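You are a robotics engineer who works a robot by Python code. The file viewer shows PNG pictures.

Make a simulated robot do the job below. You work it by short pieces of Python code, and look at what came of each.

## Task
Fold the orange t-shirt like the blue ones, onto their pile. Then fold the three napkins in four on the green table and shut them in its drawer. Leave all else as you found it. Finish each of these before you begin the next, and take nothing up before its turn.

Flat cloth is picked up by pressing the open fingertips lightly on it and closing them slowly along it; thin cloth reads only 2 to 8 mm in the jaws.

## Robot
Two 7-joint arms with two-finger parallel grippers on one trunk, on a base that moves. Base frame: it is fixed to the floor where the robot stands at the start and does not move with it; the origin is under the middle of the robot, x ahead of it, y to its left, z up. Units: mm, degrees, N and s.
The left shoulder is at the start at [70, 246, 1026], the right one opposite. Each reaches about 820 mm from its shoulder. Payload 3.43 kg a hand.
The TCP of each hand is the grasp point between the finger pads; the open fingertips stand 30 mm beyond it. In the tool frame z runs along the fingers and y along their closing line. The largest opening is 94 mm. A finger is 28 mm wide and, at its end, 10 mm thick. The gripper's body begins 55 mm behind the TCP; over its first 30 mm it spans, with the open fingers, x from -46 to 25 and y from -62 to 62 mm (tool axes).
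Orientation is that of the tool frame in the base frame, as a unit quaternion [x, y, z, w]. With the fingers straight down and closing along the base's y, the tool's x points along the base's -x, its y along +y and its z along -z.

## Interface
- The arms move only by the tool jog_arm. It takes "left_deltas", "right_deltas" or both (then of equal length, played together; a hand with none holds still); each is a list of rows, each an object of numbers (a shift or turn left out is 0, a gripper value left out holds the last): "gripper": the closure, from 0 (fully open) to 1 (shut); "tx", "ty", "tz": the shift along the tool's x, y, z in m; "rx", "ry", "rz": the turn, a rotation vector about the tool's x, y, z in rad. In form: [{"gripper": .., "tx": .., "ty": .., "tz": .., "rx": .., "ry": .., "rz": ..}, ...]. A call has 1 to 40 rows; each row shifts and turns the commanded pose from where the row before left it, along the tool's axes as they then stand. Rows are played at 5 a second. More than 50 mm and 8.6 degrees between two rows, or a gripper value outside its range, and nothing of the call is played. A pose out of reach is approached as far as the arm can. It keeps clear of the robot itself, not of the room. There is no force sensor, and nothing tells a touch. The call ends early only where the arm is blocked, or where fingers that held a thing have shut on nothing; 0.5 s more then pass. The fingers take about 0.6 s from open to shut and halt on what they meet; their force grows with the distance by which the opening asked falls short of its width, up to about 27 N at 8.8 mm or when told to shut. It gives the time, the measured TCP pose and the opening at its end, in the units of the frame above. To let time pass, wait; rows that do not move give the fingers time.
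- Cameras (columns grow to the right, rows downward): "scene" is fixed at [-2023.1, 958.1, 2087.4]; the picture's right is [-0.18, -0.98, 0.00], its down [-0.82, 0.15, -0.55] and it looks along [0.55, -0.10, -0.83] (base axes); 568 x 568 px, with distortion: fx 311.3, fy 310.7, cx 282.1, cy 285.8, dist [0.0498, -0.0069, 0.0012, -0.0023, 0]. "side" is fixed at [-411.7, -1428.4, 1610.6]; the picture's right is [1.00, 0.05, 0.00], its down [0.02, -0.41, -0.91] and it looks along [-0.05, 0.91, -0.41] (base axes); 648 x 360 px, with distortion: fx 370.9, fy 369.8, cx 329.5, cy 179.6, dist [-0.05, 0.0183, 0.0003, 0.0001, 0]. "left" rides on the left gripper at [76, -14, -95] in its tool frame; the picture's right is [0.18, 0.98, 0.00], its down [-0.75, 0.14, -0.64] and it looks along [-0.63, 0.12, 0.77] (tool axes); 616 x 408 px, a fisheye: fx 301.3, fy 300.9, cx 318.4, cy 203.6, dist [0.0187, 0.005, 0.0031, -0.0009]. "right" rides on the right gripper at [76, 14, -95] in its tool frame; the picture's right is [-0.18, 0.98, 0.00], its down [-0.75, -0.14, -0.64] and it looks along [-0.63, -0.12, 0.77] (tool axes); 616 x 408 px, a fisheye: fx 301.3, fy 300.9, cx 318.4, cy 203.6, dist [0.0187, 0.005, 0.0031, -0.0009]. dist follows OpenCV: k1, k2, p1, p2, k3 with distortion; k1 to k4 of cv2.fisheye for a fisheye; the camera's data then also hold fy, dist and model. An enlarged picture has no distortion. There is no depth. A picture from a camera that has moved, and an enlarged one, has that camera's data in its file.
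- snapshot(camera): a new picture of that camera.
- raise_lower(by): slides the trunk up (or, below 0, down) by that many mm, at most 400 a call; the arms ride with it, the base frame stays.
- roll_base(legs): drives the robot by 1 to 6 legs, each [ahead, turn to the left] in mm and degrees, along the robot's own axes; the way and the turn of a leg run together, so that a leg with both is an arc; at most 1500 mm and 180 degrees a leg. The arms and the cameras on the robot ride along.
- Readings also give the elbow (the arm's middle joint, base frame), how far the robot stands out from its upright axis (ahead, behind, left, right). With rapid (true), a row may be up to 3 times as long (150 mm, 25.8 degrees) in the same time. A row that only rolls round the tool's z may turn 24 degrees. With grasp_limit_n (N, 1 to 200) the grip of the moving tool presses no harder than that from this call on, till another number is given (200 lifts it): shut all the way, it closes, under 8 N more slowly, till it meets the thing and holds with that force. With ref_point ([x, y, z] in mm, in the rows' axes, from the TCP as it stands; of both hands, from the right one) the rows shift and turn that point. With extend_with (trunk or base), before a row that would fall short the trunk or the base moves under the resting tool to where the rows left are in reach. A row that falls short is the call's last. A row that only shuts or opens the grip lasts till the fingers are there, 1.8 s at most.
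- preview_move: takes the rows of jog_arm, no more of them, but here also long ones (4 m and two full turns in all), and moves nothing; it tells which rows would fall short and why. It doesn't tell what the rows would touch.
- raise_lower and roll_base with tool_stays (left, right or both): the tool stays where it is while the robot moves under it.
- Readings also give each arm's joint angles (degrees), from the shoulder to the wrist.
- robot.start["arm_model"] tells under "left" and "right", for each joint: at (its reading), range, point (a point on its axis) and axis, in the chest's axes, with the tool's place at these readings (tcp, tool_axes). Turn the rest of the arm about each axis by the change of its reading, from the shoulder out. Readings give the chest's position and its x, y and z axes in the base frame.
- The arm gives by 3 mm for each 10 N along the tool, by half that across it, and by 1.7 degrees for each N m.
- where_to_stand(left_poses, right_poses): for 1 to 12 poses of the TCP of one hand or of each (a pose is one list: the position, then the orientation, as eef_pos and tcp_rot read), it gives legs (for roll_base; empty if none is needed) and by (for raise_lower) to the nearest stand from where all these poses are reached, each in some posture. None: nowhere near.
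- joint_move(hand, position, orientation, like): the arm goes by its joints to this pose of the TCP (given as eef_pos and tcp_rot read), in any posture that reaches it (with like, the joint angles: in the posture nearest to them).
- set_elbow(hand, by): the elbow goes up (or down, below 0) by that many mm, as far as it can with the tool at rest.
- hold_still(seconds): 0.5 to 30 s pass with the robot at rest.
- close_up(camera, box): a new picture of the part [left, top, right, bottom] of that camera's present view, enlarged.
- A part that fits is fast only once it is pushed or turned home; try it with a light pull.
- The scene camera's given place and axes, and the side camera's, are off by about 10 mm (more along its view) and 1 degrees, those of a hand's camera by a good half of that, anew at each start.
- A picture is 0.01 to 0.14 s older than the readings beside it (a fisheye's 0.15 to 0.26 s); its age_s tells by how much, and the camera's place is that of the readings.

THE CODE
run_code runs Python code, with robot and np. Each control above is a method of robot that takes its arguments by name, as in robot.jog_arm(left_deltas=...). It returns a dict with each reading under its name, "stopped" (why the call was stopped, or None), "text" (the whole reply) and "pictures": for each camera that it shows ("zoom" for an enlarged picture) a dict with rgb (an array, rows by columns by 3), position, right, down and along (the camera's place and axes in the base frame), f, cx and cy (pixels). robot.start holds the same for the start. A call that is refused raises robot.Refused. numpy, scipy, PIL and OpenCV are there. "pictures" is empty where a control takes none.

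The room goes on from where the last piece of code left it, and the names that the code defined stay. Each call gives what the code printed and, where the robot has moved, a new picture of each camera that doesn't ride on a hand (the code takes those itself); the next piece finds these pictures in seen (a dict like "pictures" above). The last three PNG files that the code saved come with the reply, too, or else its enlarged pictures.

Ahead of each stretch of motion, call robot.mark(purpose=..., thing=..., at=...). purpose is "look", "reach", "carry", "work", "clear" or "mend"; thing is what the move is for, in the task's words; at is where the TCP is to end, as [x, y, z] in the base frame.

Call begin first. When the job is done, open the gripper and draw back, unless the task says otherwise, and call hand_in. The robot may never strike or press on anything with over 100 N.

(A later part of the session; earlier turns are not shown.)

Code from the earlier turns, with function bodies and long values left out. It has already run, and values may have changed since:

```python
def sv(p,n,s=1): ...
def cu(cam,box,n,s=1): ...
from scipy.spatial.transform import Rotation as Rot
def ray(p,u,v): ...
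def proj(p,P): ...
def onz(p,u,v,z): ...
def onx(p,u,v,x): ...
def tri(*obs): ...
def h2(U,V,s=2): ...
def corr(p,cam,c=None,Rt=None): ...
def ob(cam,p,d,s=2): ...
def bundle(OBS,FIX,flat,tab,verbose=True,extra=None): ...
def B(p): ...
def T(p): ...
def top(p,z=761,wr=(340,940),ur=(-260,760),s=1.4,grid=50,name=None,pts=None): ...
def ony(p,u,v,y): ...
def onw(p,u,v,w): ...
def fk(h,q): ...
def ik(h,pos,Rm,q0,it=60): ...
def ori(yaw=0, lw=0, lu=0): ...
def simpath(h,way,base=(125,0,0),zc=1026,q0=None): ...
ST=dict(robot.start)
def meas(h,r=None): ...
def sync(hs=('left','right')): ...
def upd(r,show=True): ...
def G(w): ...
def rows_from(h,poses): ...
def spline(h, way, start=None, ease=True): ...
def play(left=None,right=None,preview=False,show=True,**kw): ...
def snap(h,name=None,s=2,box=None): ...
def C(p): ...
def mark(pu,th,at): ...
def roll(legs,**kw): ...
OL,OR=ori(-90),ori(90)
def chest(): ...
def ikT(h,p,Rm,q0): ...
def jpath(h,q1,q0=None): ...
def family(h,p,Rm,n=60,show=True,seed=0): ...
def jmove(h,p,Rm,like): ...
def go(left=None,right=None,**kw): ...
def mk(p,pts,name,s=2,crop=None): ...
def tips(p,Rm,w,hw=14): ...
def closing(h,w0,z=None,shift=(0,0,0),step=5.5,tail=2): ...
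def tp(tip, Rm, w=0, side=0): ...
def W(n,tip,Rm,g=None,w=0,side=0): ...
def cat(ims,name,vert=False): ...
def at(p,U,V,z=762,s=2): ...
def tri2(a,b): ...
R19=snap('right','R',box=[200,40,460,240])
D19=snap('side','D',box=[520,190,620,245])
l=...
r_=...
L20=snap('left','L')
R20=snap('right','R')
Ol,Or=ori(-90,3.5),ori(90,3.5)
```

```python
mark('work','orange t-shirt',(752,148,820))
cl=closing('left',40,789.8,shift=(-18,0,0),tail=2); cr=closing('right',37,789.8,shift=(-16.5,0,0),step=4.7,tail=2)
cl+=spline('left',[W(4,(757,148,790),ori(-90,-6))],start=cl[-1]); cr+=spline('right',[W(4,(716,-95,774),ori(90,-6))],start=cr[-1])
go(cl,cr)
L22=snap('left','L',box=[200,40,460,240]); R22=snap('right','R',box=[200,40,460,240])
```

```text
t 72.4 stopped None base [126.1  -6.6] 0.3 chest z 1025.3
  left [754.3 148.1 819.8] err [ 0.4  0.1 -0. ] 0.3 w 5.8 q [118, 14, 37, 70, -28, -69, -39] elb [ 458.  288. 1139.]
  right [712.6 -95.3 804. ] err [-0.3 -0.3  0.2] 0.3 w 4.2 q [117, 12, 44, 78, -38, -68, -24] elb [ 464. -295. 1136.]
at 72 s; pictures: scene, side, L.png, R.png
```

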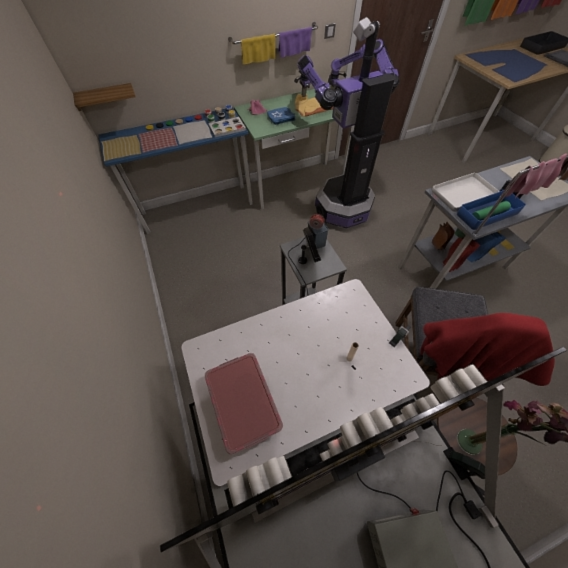

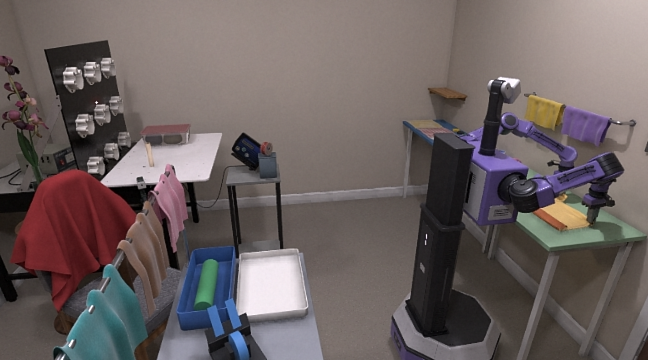

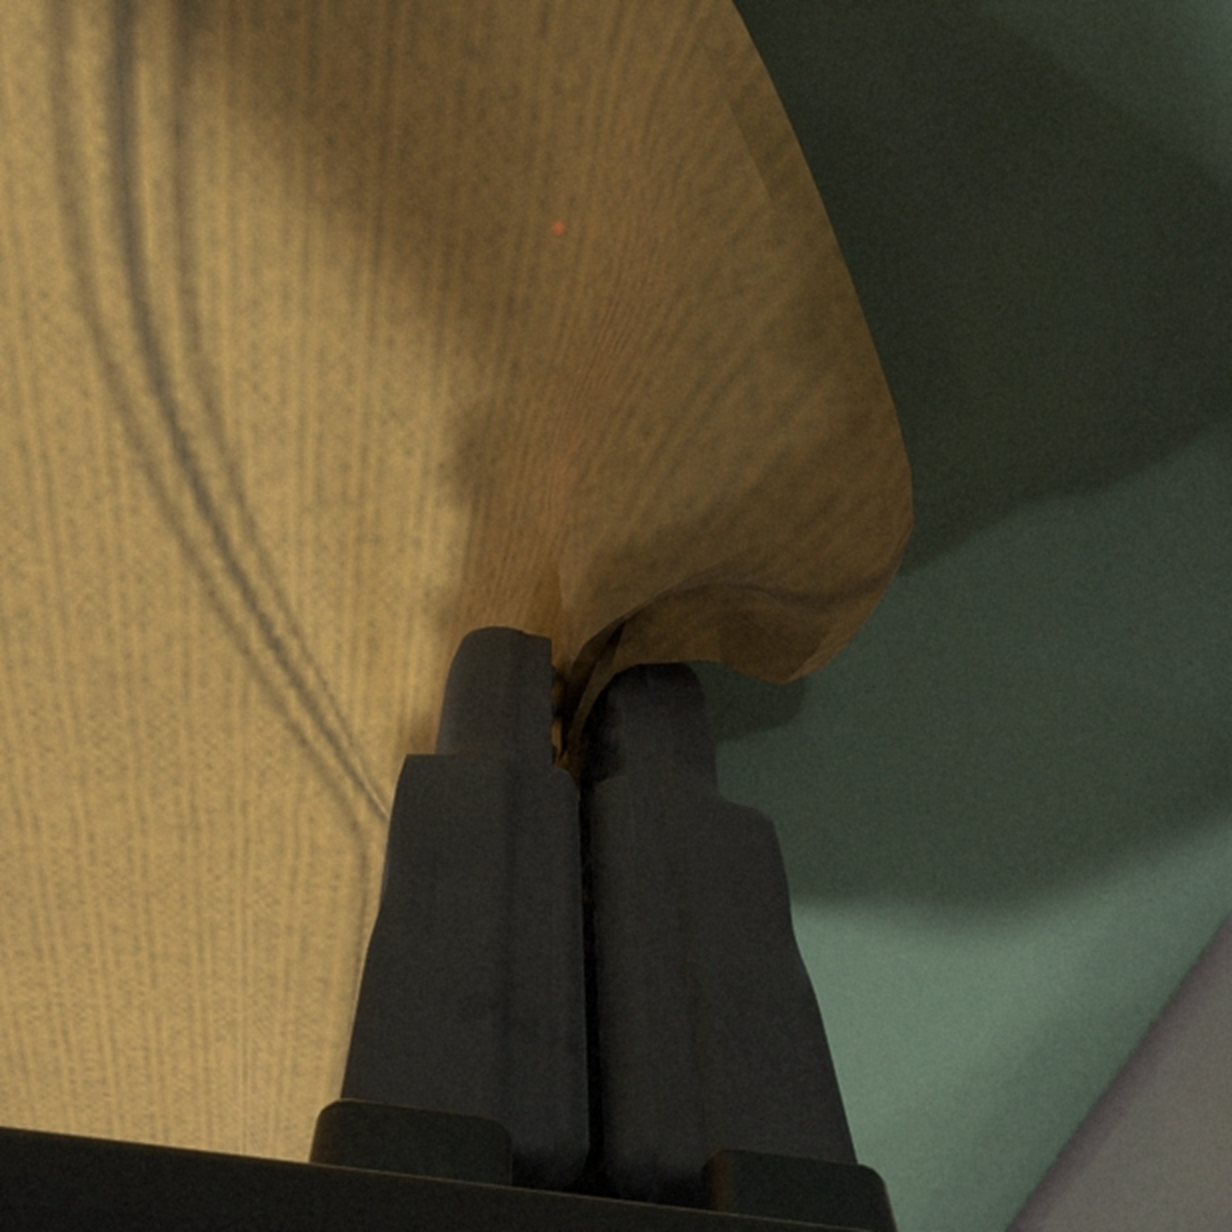

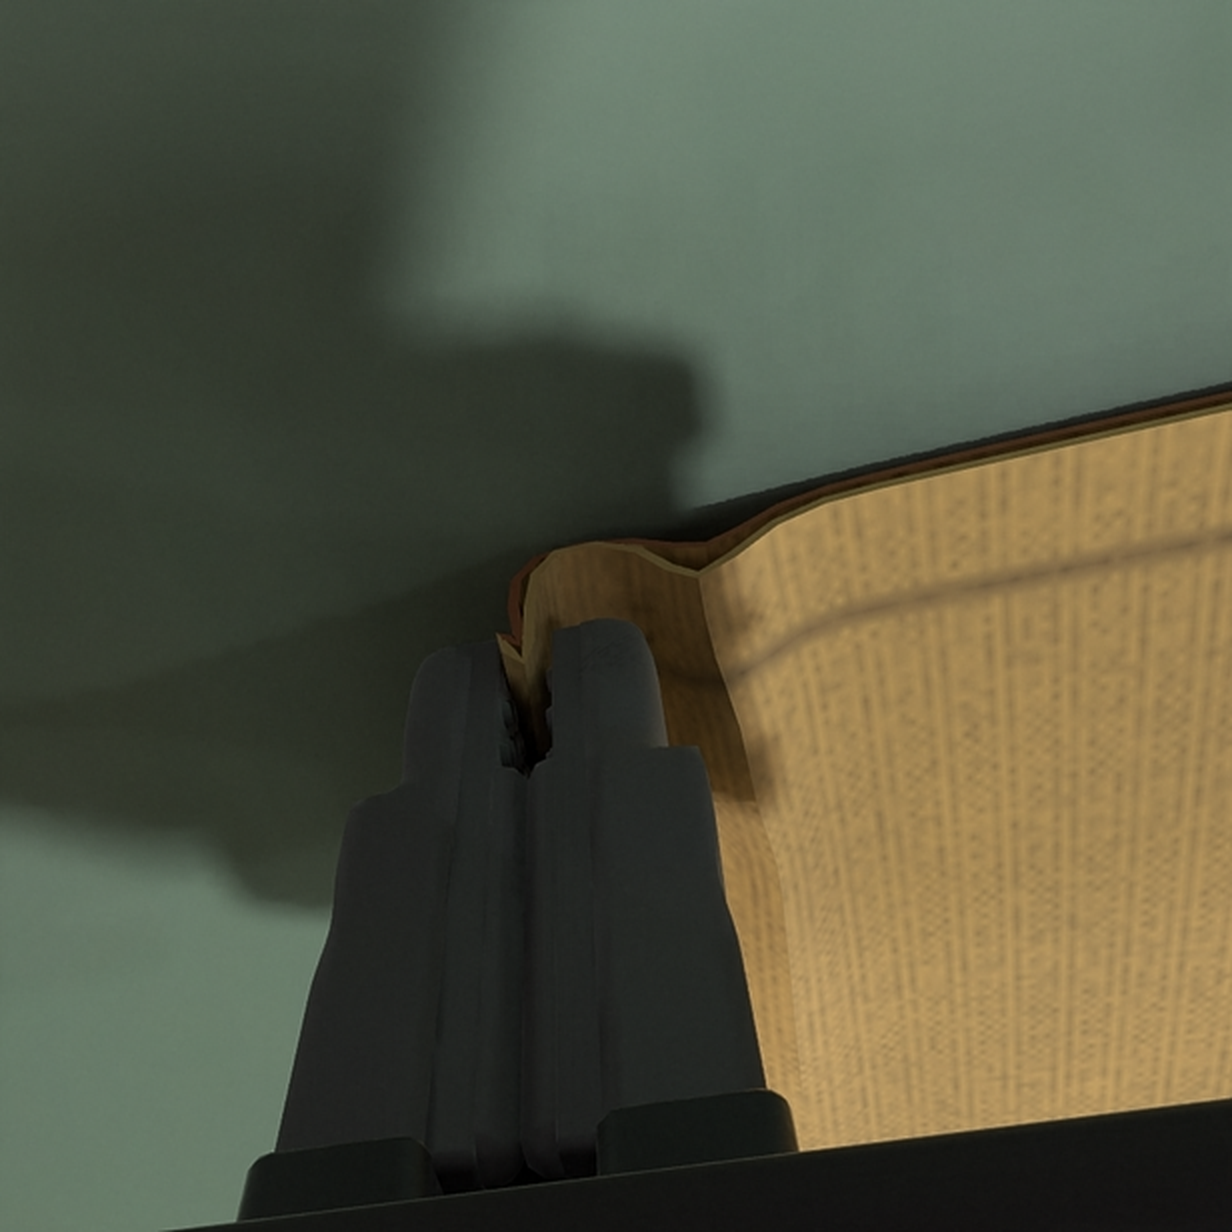

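```python
l=spline('left',[W(3,(728,146,830),ori(-90,-12)),W(4,(668,142,852),ori(-90,-22)),W(4,(610,138,826),ori(-90,-33)),W(4,(571,135,783),ori(-90,-43))])
r_=spline('right',[W(3,(708,-96,793),ori(90,-12)),W(4,(686,-98,803),ori(90,-22)),W(4,(660,-100,792),ori(90,-33)),W(4,(641,-101,773),ori(90,-43))])
mark('work','orange t-shirt',(550,135,805))
play(l,r_,preview=True)
go(l,r_)
L23=snap('left','L'); R23=snap('right','R'); S23=snap('scene','S',box=[280,85,335,130])
```

```text
left_deltas 15 rows, max 19.8 2.8
right_deltas 15 rows, max 9.9 2.8
every row is in reach
t 76.1 stopped None base [126.1  -6.6] 0.3 chest z 1025.4
  left [550.2 135.6 805.3] err [-0.3  0.6  0.4] 0.2 w 3.8 q [145, 10, 26, 142, -127, -54, 70] elb [ 379.  276. 1247.]
  right [ 619.7 -100.9  795.4] err [-0.8  0.1  0.5] 0.2 w 3.8 q [137, 4, 30, 125, -117, -49, 60] elb [ 413. -258. 1221.]
at 76 s; pictures: scene, side, L.png, R.png, S.png
```

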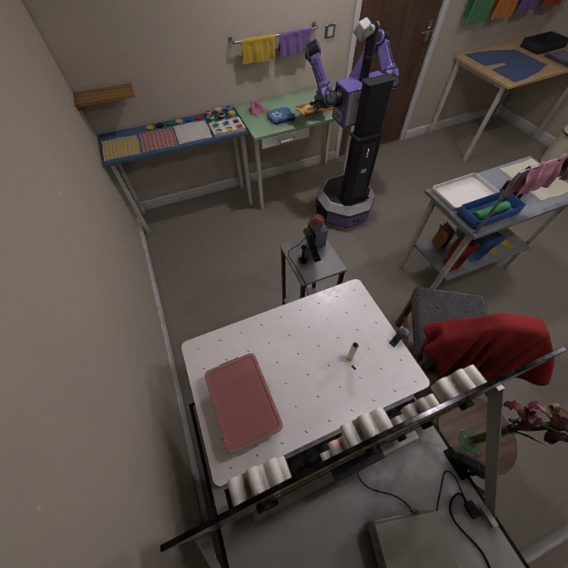

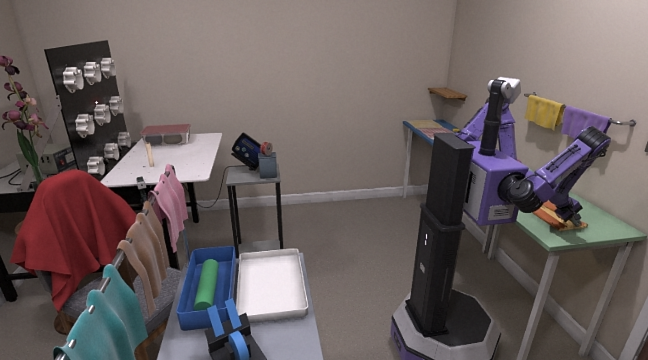

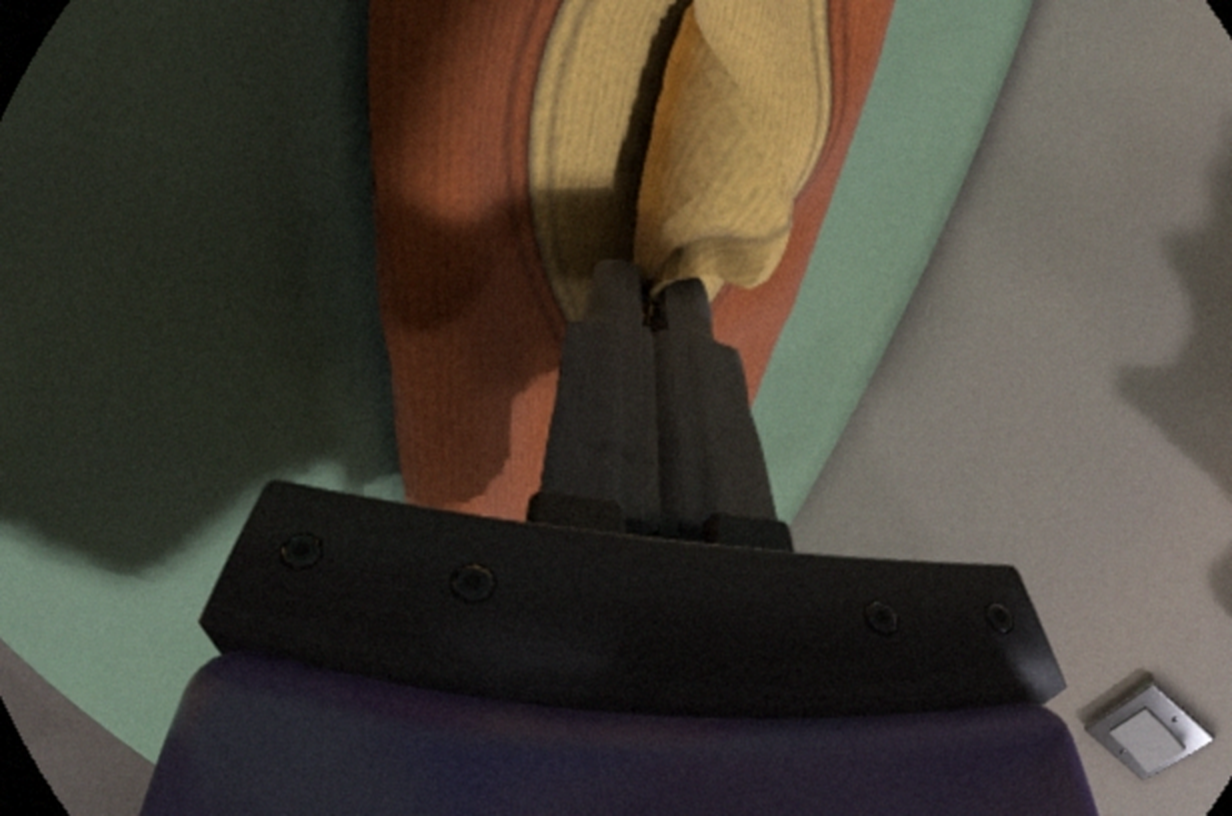

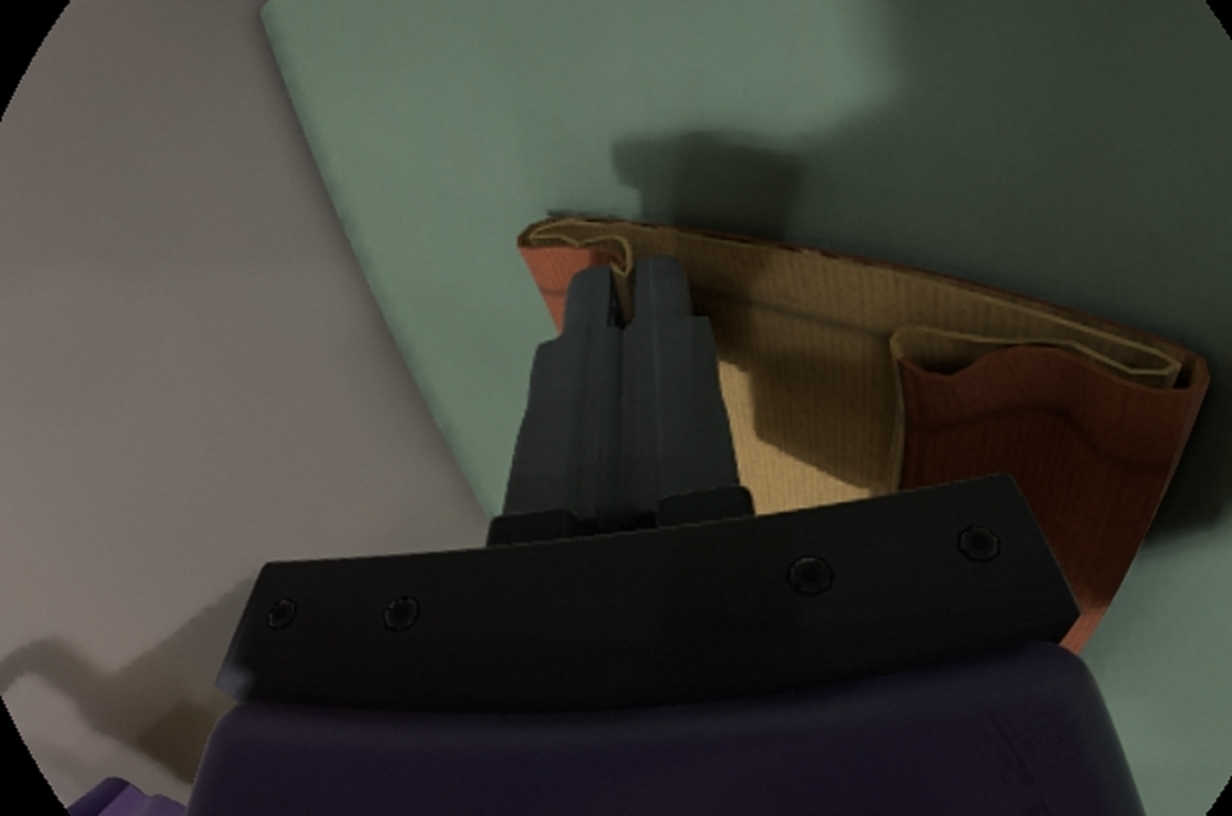

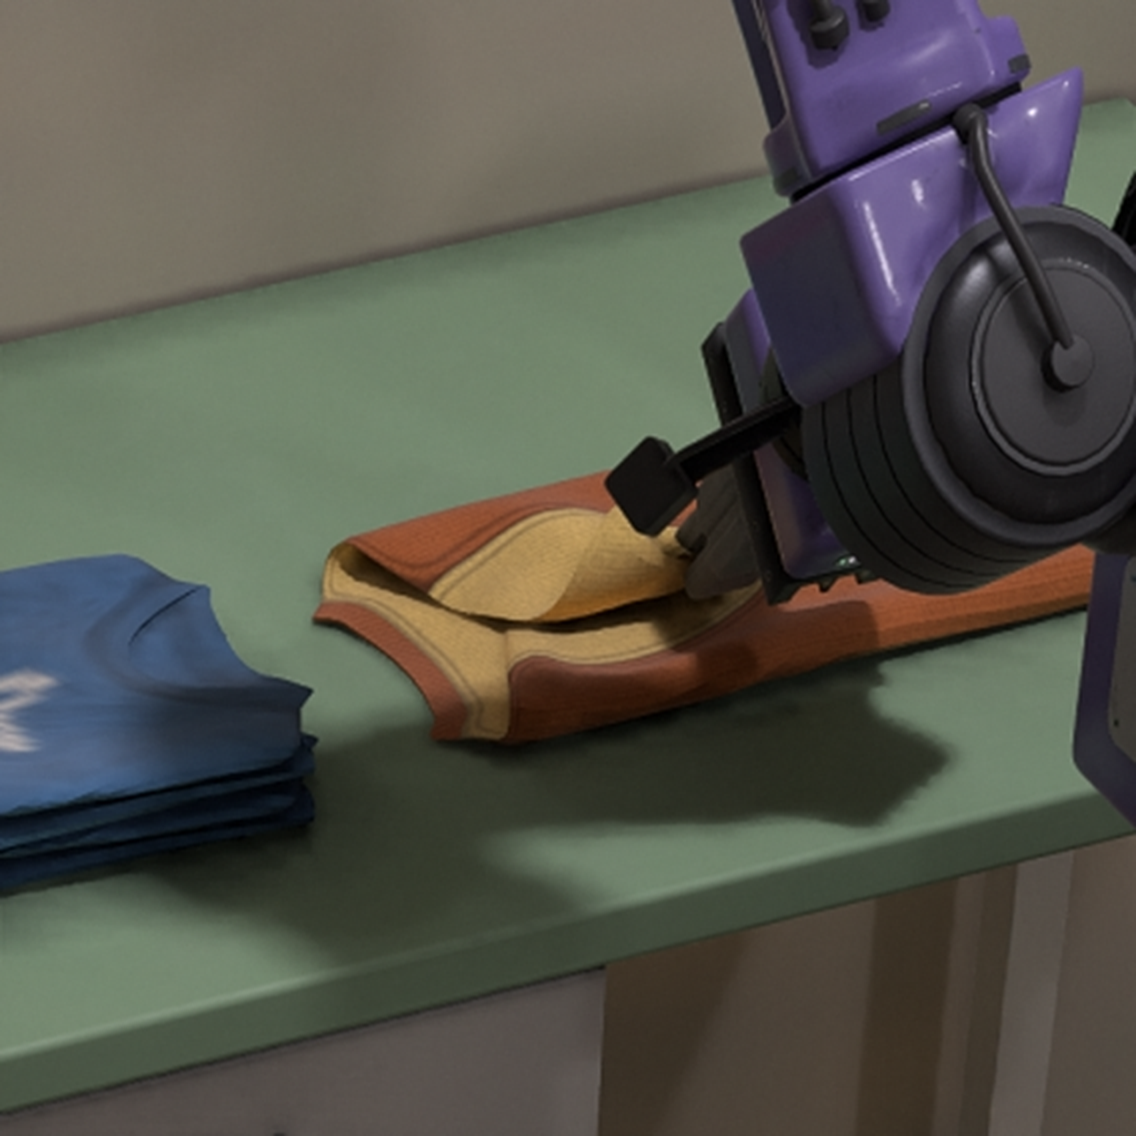

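```python
print('hem far',at(R23,518,241,768),'near',at(R23,1209,378,767))
print('sleeve level: far',at(L23,893,0,772),at(L23,800,285,772),'near',at(L23,370,50,768),at(L23,385,330,768))
mark('clear','orange t-shirt',(565,135,823))
l=spline('left',[W(4,(571,135,783),ori(-90,-43),G(56),56,-1)],ease=False)
r_=spline('right',[W(4,(641,-101,773),ori(90,-43),G(50),50,1)],ease=False)
go(l,r_)
L24=snap('left','L',box=[200,0,460,240]); R24=snap('right','R',box=[200,40,460,240]); S24=snap('scene','S',box=[280,85,335,130])
```

```text
hem far [ 692.4 -109.2  768. ] near [ 522.8 -123.8  767. ]
sleeve level: far [667.7 227.  772. ] [670.9 117.2 772. ] near [510.2 195.1 768. ] [512.5 141.1 768. ]
t 77.5 stopped None base [126.1  -6.6] 0.3 chest z 1025.4
  left [570.7 135.6 824.3] err [-0.3  0.6  0.3] 0.0 w 56.3 q [149, 10, 25, 140, -124, -47, 64] elb [ 364.  277. 1258.]
  right [ 638.2 -101.1  812.7] err [-0.6 -0.1  0.7] 0.2 w 49.9 q [140, 4, 30, 122, -114, -44, 54] elb [ 405. -260. 1229.]
at 77 s; pictures: scene, side, L.png, R.png, S.png
```

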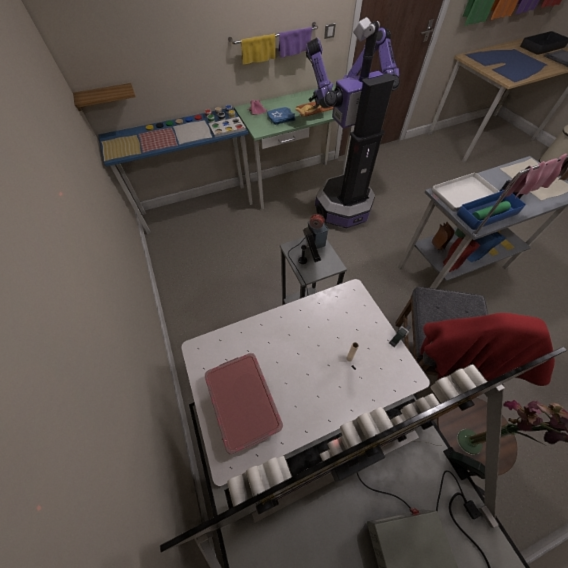

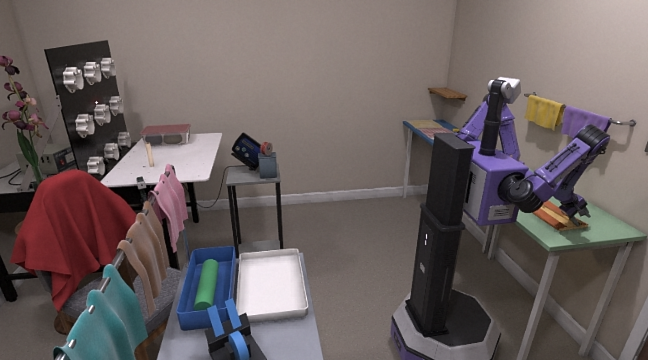

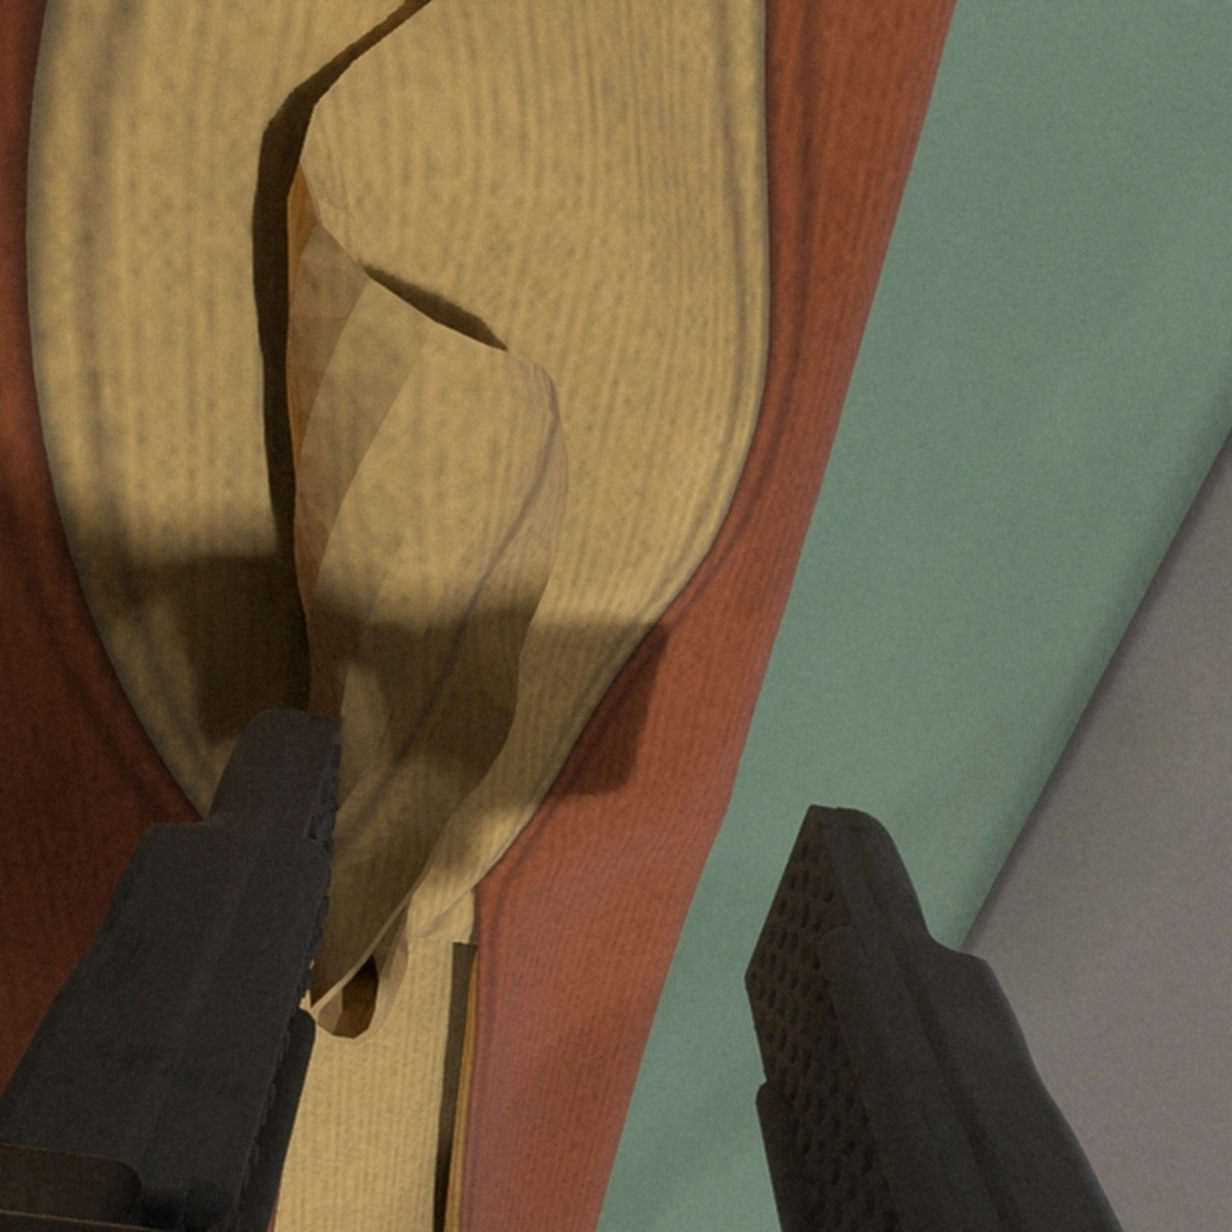

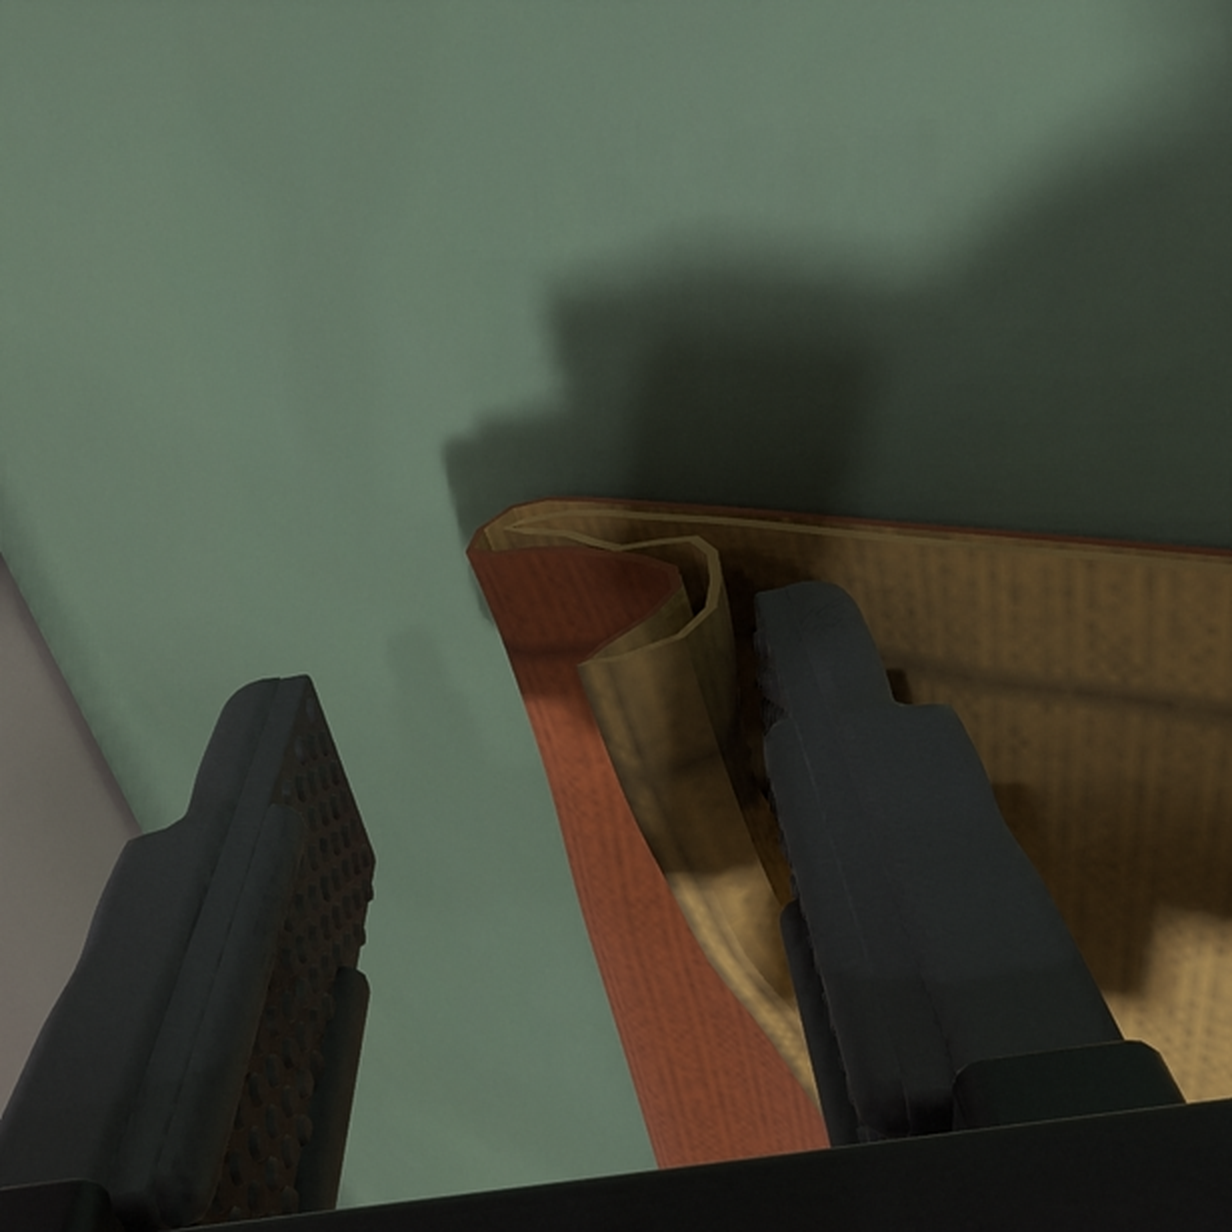

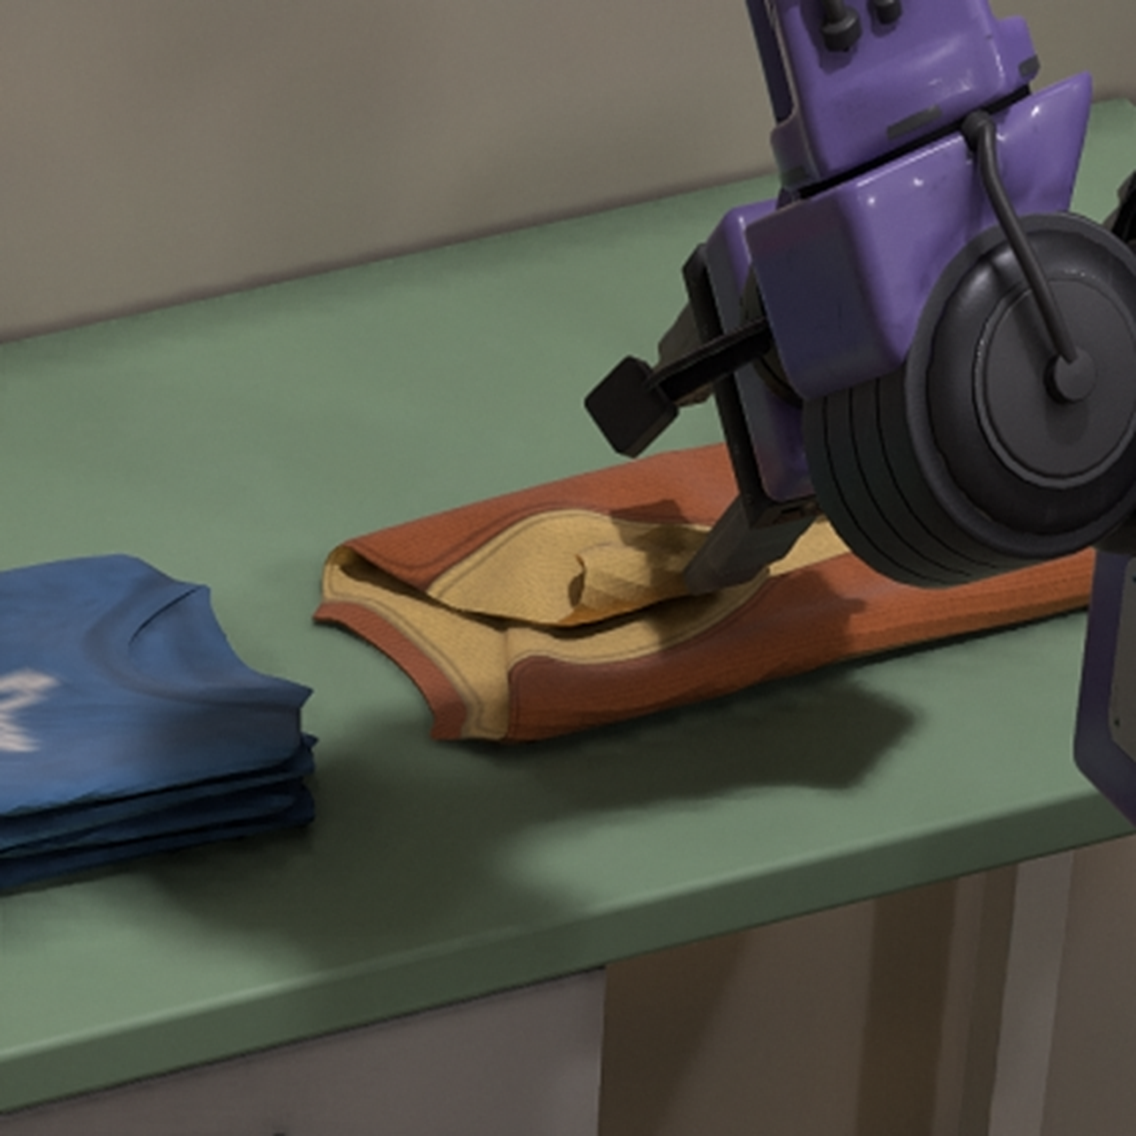

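```python
mark('work','orange t-shirt',(515,150,850))
l=spline('left',[W(3,(565,142,785),ori(-90,-20),None,56,-1),W(3,(620,150,786),ori(-90,0),None,56,1),W(3,(585,150,782),ori(-90,5),None,56,1),W(4,(536,148,779),ori(-90,5),None,56,1),W(3,(540,148,820),ori(-90,3),None,56,1)])
r_=spline('right',[W(3,(630,-101,779),ori(90,-20),None,50,1),W(3,(674,-100,783),ori(90,3),None,50,-1),W(3,(645,-101,777),ori(90,12),None,50,-1),W(4,(615,-102,770),ori(90,14),None,50,-1),W(3,(617,-102,812),ori(90,6),None,50,-1)])
go(l,r_)
L25=snap('left','L'); R25=snap('right','R'); S25=snap('scene','S',box=[280,85,335,130])
```

```text
t 81.3 stopped None base [126.1  -6.6] 0.3 chest z 1024.9
  left [513.2 148.2 851.5] err [-0.4  0.2  0.1] 0.2 w 56.3 q [151, 26, 29, 126, -29, -60, -22] elb [ 347.  349. 1246.]
  right [ 594.8 -101.9  844.7] err [-0.5  0.1  0.3] 0.2 w 49.9 q [132, 18, 42, 101, -25, -72, -19] elb [ 423. -326. 1195.]
at 81 s; pictures: scene, side, L.png, R.png, S.png
```

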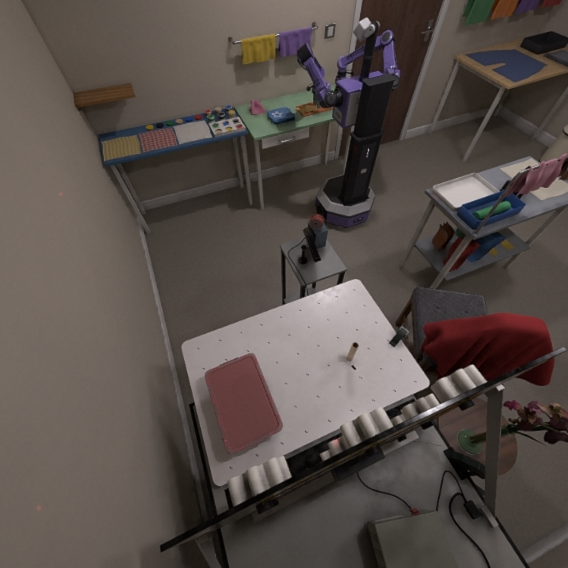

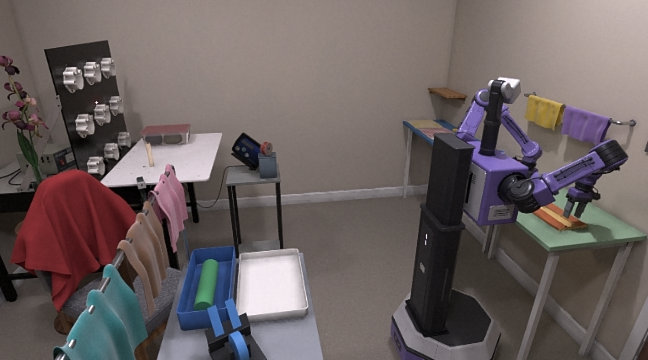

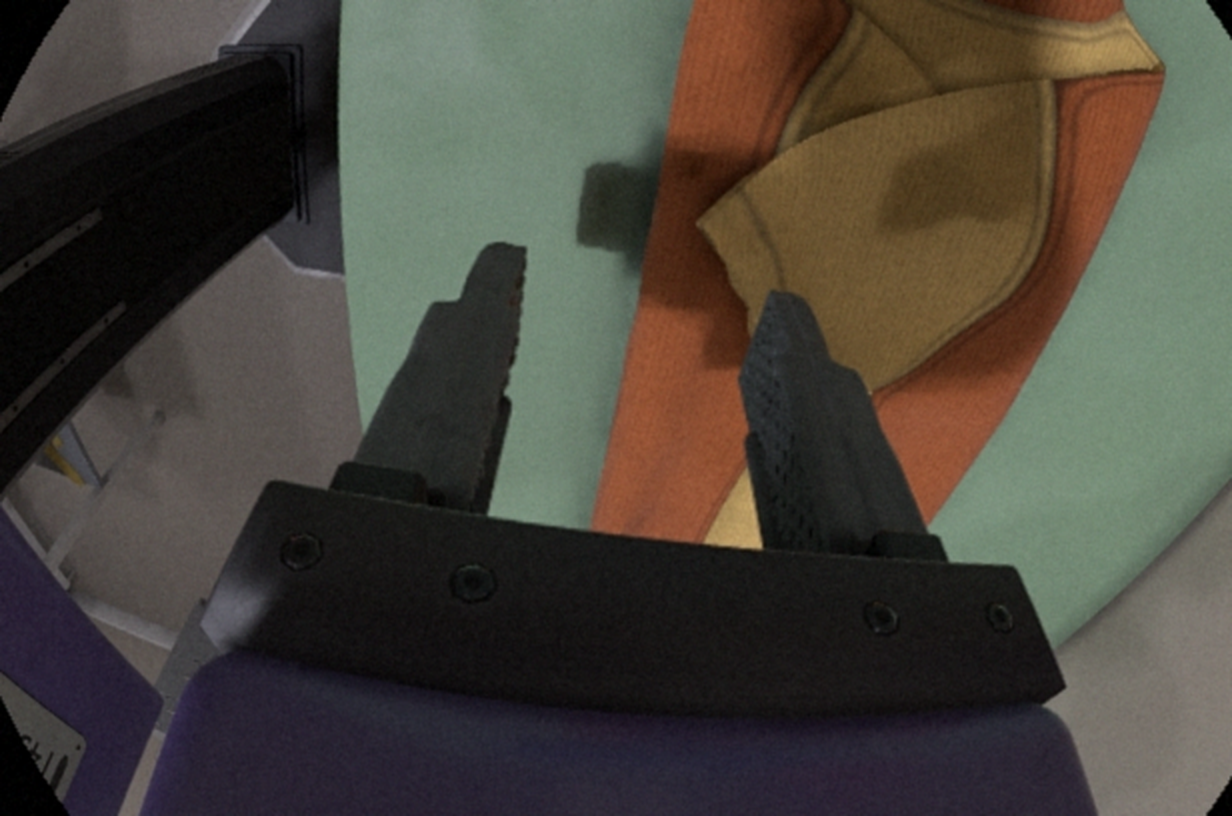

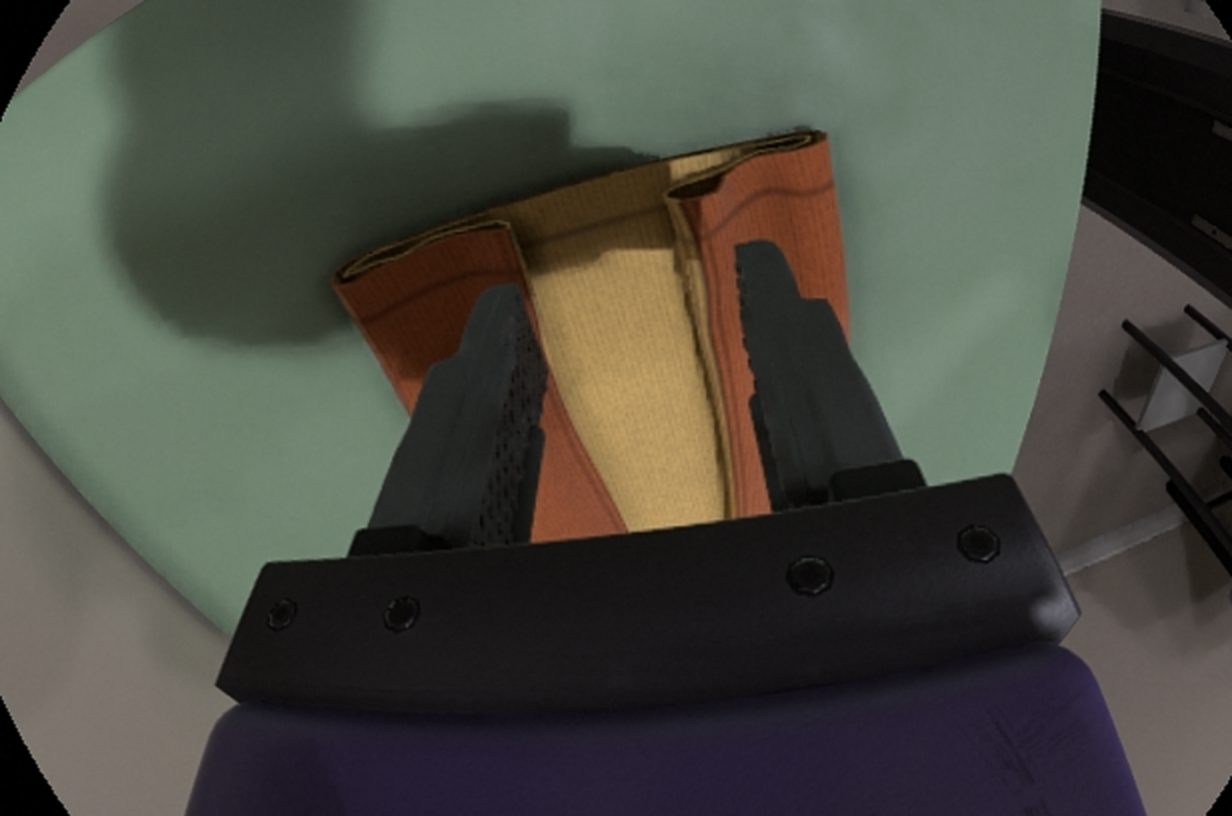

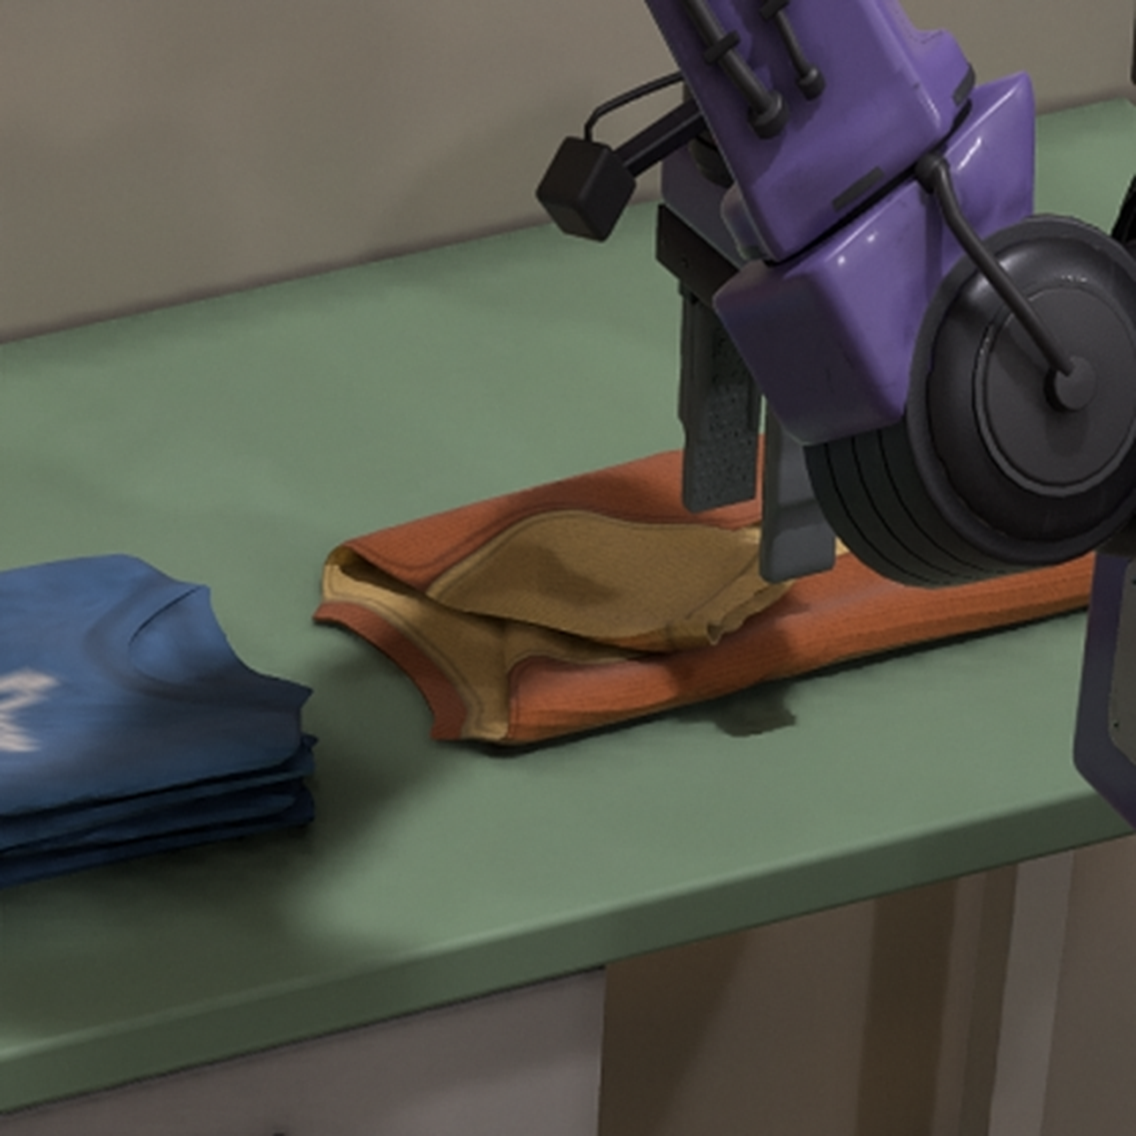

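```python
for n,q in dict(hemfar=(333,283,768),farflap=(510,225,770),nearflap=(670,195,772),hemnear=(826,134,767),mid=(600,176,762)).items(): print(n,at(R25,*q))
for n,q in dict(farsh=(1165,70,768),farcol=(1124,10,763),near=(693,0,770),near2=(592,527,770),far2=(930,527,770)).items(): print(n,at(L25,*q))
def KP(ln=6):
    N=lambda lu:ori(0,-ln,lu); F=lambda lu:ori(180,ln,lu)
    k=[((545,-105,762),(670,-93,762),-8),((545,-125,768),(670,-113,768),-5),((535,50,935),(660,58,935),12),((527,225,785),(650,232,785),33),((527,215,775),(650,220,775),18),
       ((520,300,900),(642,300,900),-5),((508,545,1010),(632,545,1010),-40),((508,360,815),(632,360,815),-40),((508,305,815),(632,305,815),5)]
    return [(tp(a,N(t)),N(t)) for a,b,t in k],[(tp(b,F(t)),F(t)) for a,b,t in k]
kl,kr=KP()
best=[]
for bw in range(120,250,20):
  for bu in range(0,220,20):
    for hd in range(0,65,5):
        Rb=Rot.from_rotvec([0,0,np.radians(hd)]).as_matrix(); d=[]
        for ks,sy in((kl,246),(kr,-246)):
            sh=np.array([bw,bu,1026])+Rb@[70,sy,0]
            d+=[np.linalg.norm(p-190*Rm[:,2]-sh) for p,Rm in ks]
        best.append((min(615-max(d),min(d)-235),bw,bu,hd,round(min(d)),round(max(d))))
best.sort(reverse=True)
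for b in best[:14]: print(b)
```

```text
hemfar [ 686.4 -112.3  768. ]
farflap [ 623.3 -114.8  770. ]
nearflap [ 574.9 -113.4  772. ]
hemnear [ 523.4 -122.6  767. ]
mid [ 593.8 -120.6  762. ]
farsh [662.8 258.4 768. ]
farcol [641.3 269.3 763. ]
near [508.9 221.1 770. ]
near2 [515.    3.9 770. ]
far2 [673.3  39.4 770. ]
(np.float64(30.821714287204998), 220, 40, 40, 266, 584)
(np.float64(29.186332700903108), 240, 80, 30, 274, 586)
(np.float64(27.687787753672637), 200, 0, 50, 264, 587)
(np.float64(25.087403229010647), 240, 60, 30, 273, 590)
(np.float64(24.488654580537343), 240, 60, 35, 259, 578)
(np.float64(24.087725043033174), 220, 60, 35, 279, 591)
(np.float64(23.38569598194124), 220, 20, 40, 264, 592)
(np.float64(22.88221178010349), 240, 40, 35, 258, 587)
(np.float64(22.67574253651344), 240, 80, 25, 286, 592)
(np.float64(22.401407866613113), 200, 20, 45, 274, 593)
(np.float64(21.922495269120645), 220, 40, 45, 257, 591)
(np.float64(21.42558863621639), 240, 100, 25, 287, 594)
(np.float64(21.38592353525894), 240, 80, 35, 262, 594)
(np.float64(21.1701901102399), 200, 0, 55, 259, 594)
at 81 s; pictures: none, as the robot has not moved
```

```python
def KP(lnN=7,lnF=3):
    N=lambda lu:ori(0,-lnN,lu); F=lambda lu:ori(180,lnF,lu)
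    k=[((545,-105,762),(667,-95,762),-8),((545,-125,768),(667,-115,768),-5),((535,50,935),(657,58,935),8),((527,225,785),(647,232,785),18),((527,215,775),(647,220,775),18),
       ((520,240,1010),(640,240,1010),-25),((508,545,1010),(630,545,1010),-40),((508,360,815),(630,360,815),-40),((508,305,815),(630,305,815),5)]
    return [(tp(a,N(t)).round(0),N(t)) for a,b,t in k],[(tp(b,F(t)).round(0),F(t)) for a,b,t in k]
kl,kr=KP()
ql=simpath('left',kl[:6],base=(180,3,22),q0=ST['left_joint angles']); qr=simpath('right',kr[:6],base=(180,3,22),q0=ST['right_joint angles'])
print()
simpath('left',kl[6:],base=(180,3,47),q0=ql); simpath('right',kr[6:],base=(180,3,47),q0=qr)
```

```text
left [ 541. -109.  791.] err 26.4 [  83.  -22.   86.   83.  -69. -109.  118.] elbow [441. 228. 995.] wrist [ 511. -100.  979.]
left [ 541. -128.  798.] err 32.2 [  80.  -22.   89.   83.  -73. -109.  117.] elbow [438. 227. 980.] wrist [ 508. -101.  985.]
left [531.  54. 964.] err 22.5 [  95.   11.  106.  108.  -45. -117.  116.] elbow [ 410.  389. 1062.] wrist [ 508.   80. 1151.]
left [523. 234. 813.] err 0.0 [  59.   48.  117.  123.  -67. -102.   79.] elbow [254. 511. 926.] wrist [500. 292. 992.]
left [523. 224. 803.] err 0.0 [  58.   46.  116.  123.  -70. -102.   80.] elbow [258. 507. 920.] wrist [500. 282. 982.]
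left [ 516.  227. 1037.] err 0.0 [ 123.   26.   90.  112.  -17. -146.  119.] elbow [ 326.  436. 1176.] wrist [ 493.  147. 1208.]
right [669. -99. 792.] err 0.0 [133.  69.  34. 123. -58. -76. -93.] elbow [ 531. -407. 1089.] wrist [ 679. -125.  980.]
right [ 669. -118.  798.] err 0.0 [137.  72.  32. 123. -57. -82. -92.] elbow [ 523. -415. 1086.] wrist [ 679. -135.  987.]
right [659.  62. 965.] err 0.0 [ 139.   25.   51.   98.  -15. -100.  -76.] elbow [ 553. -219. 1220.] wrist [ 669.   88. 1153.]
right [649. 241. 813.] err 0.0 [ 107.  -17.   48.   48.  -12. -107.  -73.] elbow [ 542.   -1. 1086.] wrist [659. 300. 993.]
right [649. 229. 803.] err 0.0 [ 108.  -15.   48.   53.  -14. -104.  -73.] elbow [ 549.  -11. 1091.] wrist [659. 288. 983.]
right [ 642.  227. 1037.] err 0.0 [132.  18.  66.  85. -21. -75. -82.] elbow [ 565. -178. 1206.] wrist [ 652.  147. 1209.]

left [ 505.  526. 1033.] err 0.1 [  84.   17.  122.   87.  -72. -163.   69.] elbow [ 198.  471. 1014.] wrist [ 484.  404. 1177.]
left [505. 341. 838.] err 0.0 [  78.    9.   93.  103.  -71. -155.  103.] elbow [231. 440. 967.] wrist [484. 219. 982.]
left [504. 308. 845.] err 0.0 [  60.   12.  122.  101.  -63. -139.   80.] elbow [196. 436. 895.] wrist [ 481.  324. 1033.]
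right [ 631.  526. 1033.] err 0.0 [119.   6.  61.  52. -29. -60. -81.] elbow [ 589.   73. 1157.] wrist [ 640.  404. 1178.]
right [631. 341. 838.] err 0.0 [133.  30.  31. 110. -64. -13. -73.] elbow [ 645.  -52. 1182.] wrist [640. 219. 983.]
right [632. 308. 845.] err 0.0 [126.  16.  40.  86. -21. -79. -70.] elbow [ 618.   21. 1176.] wrist [ 642.  325. 1034.]
at 81 s; pictures: none, as the robot has not moved
```

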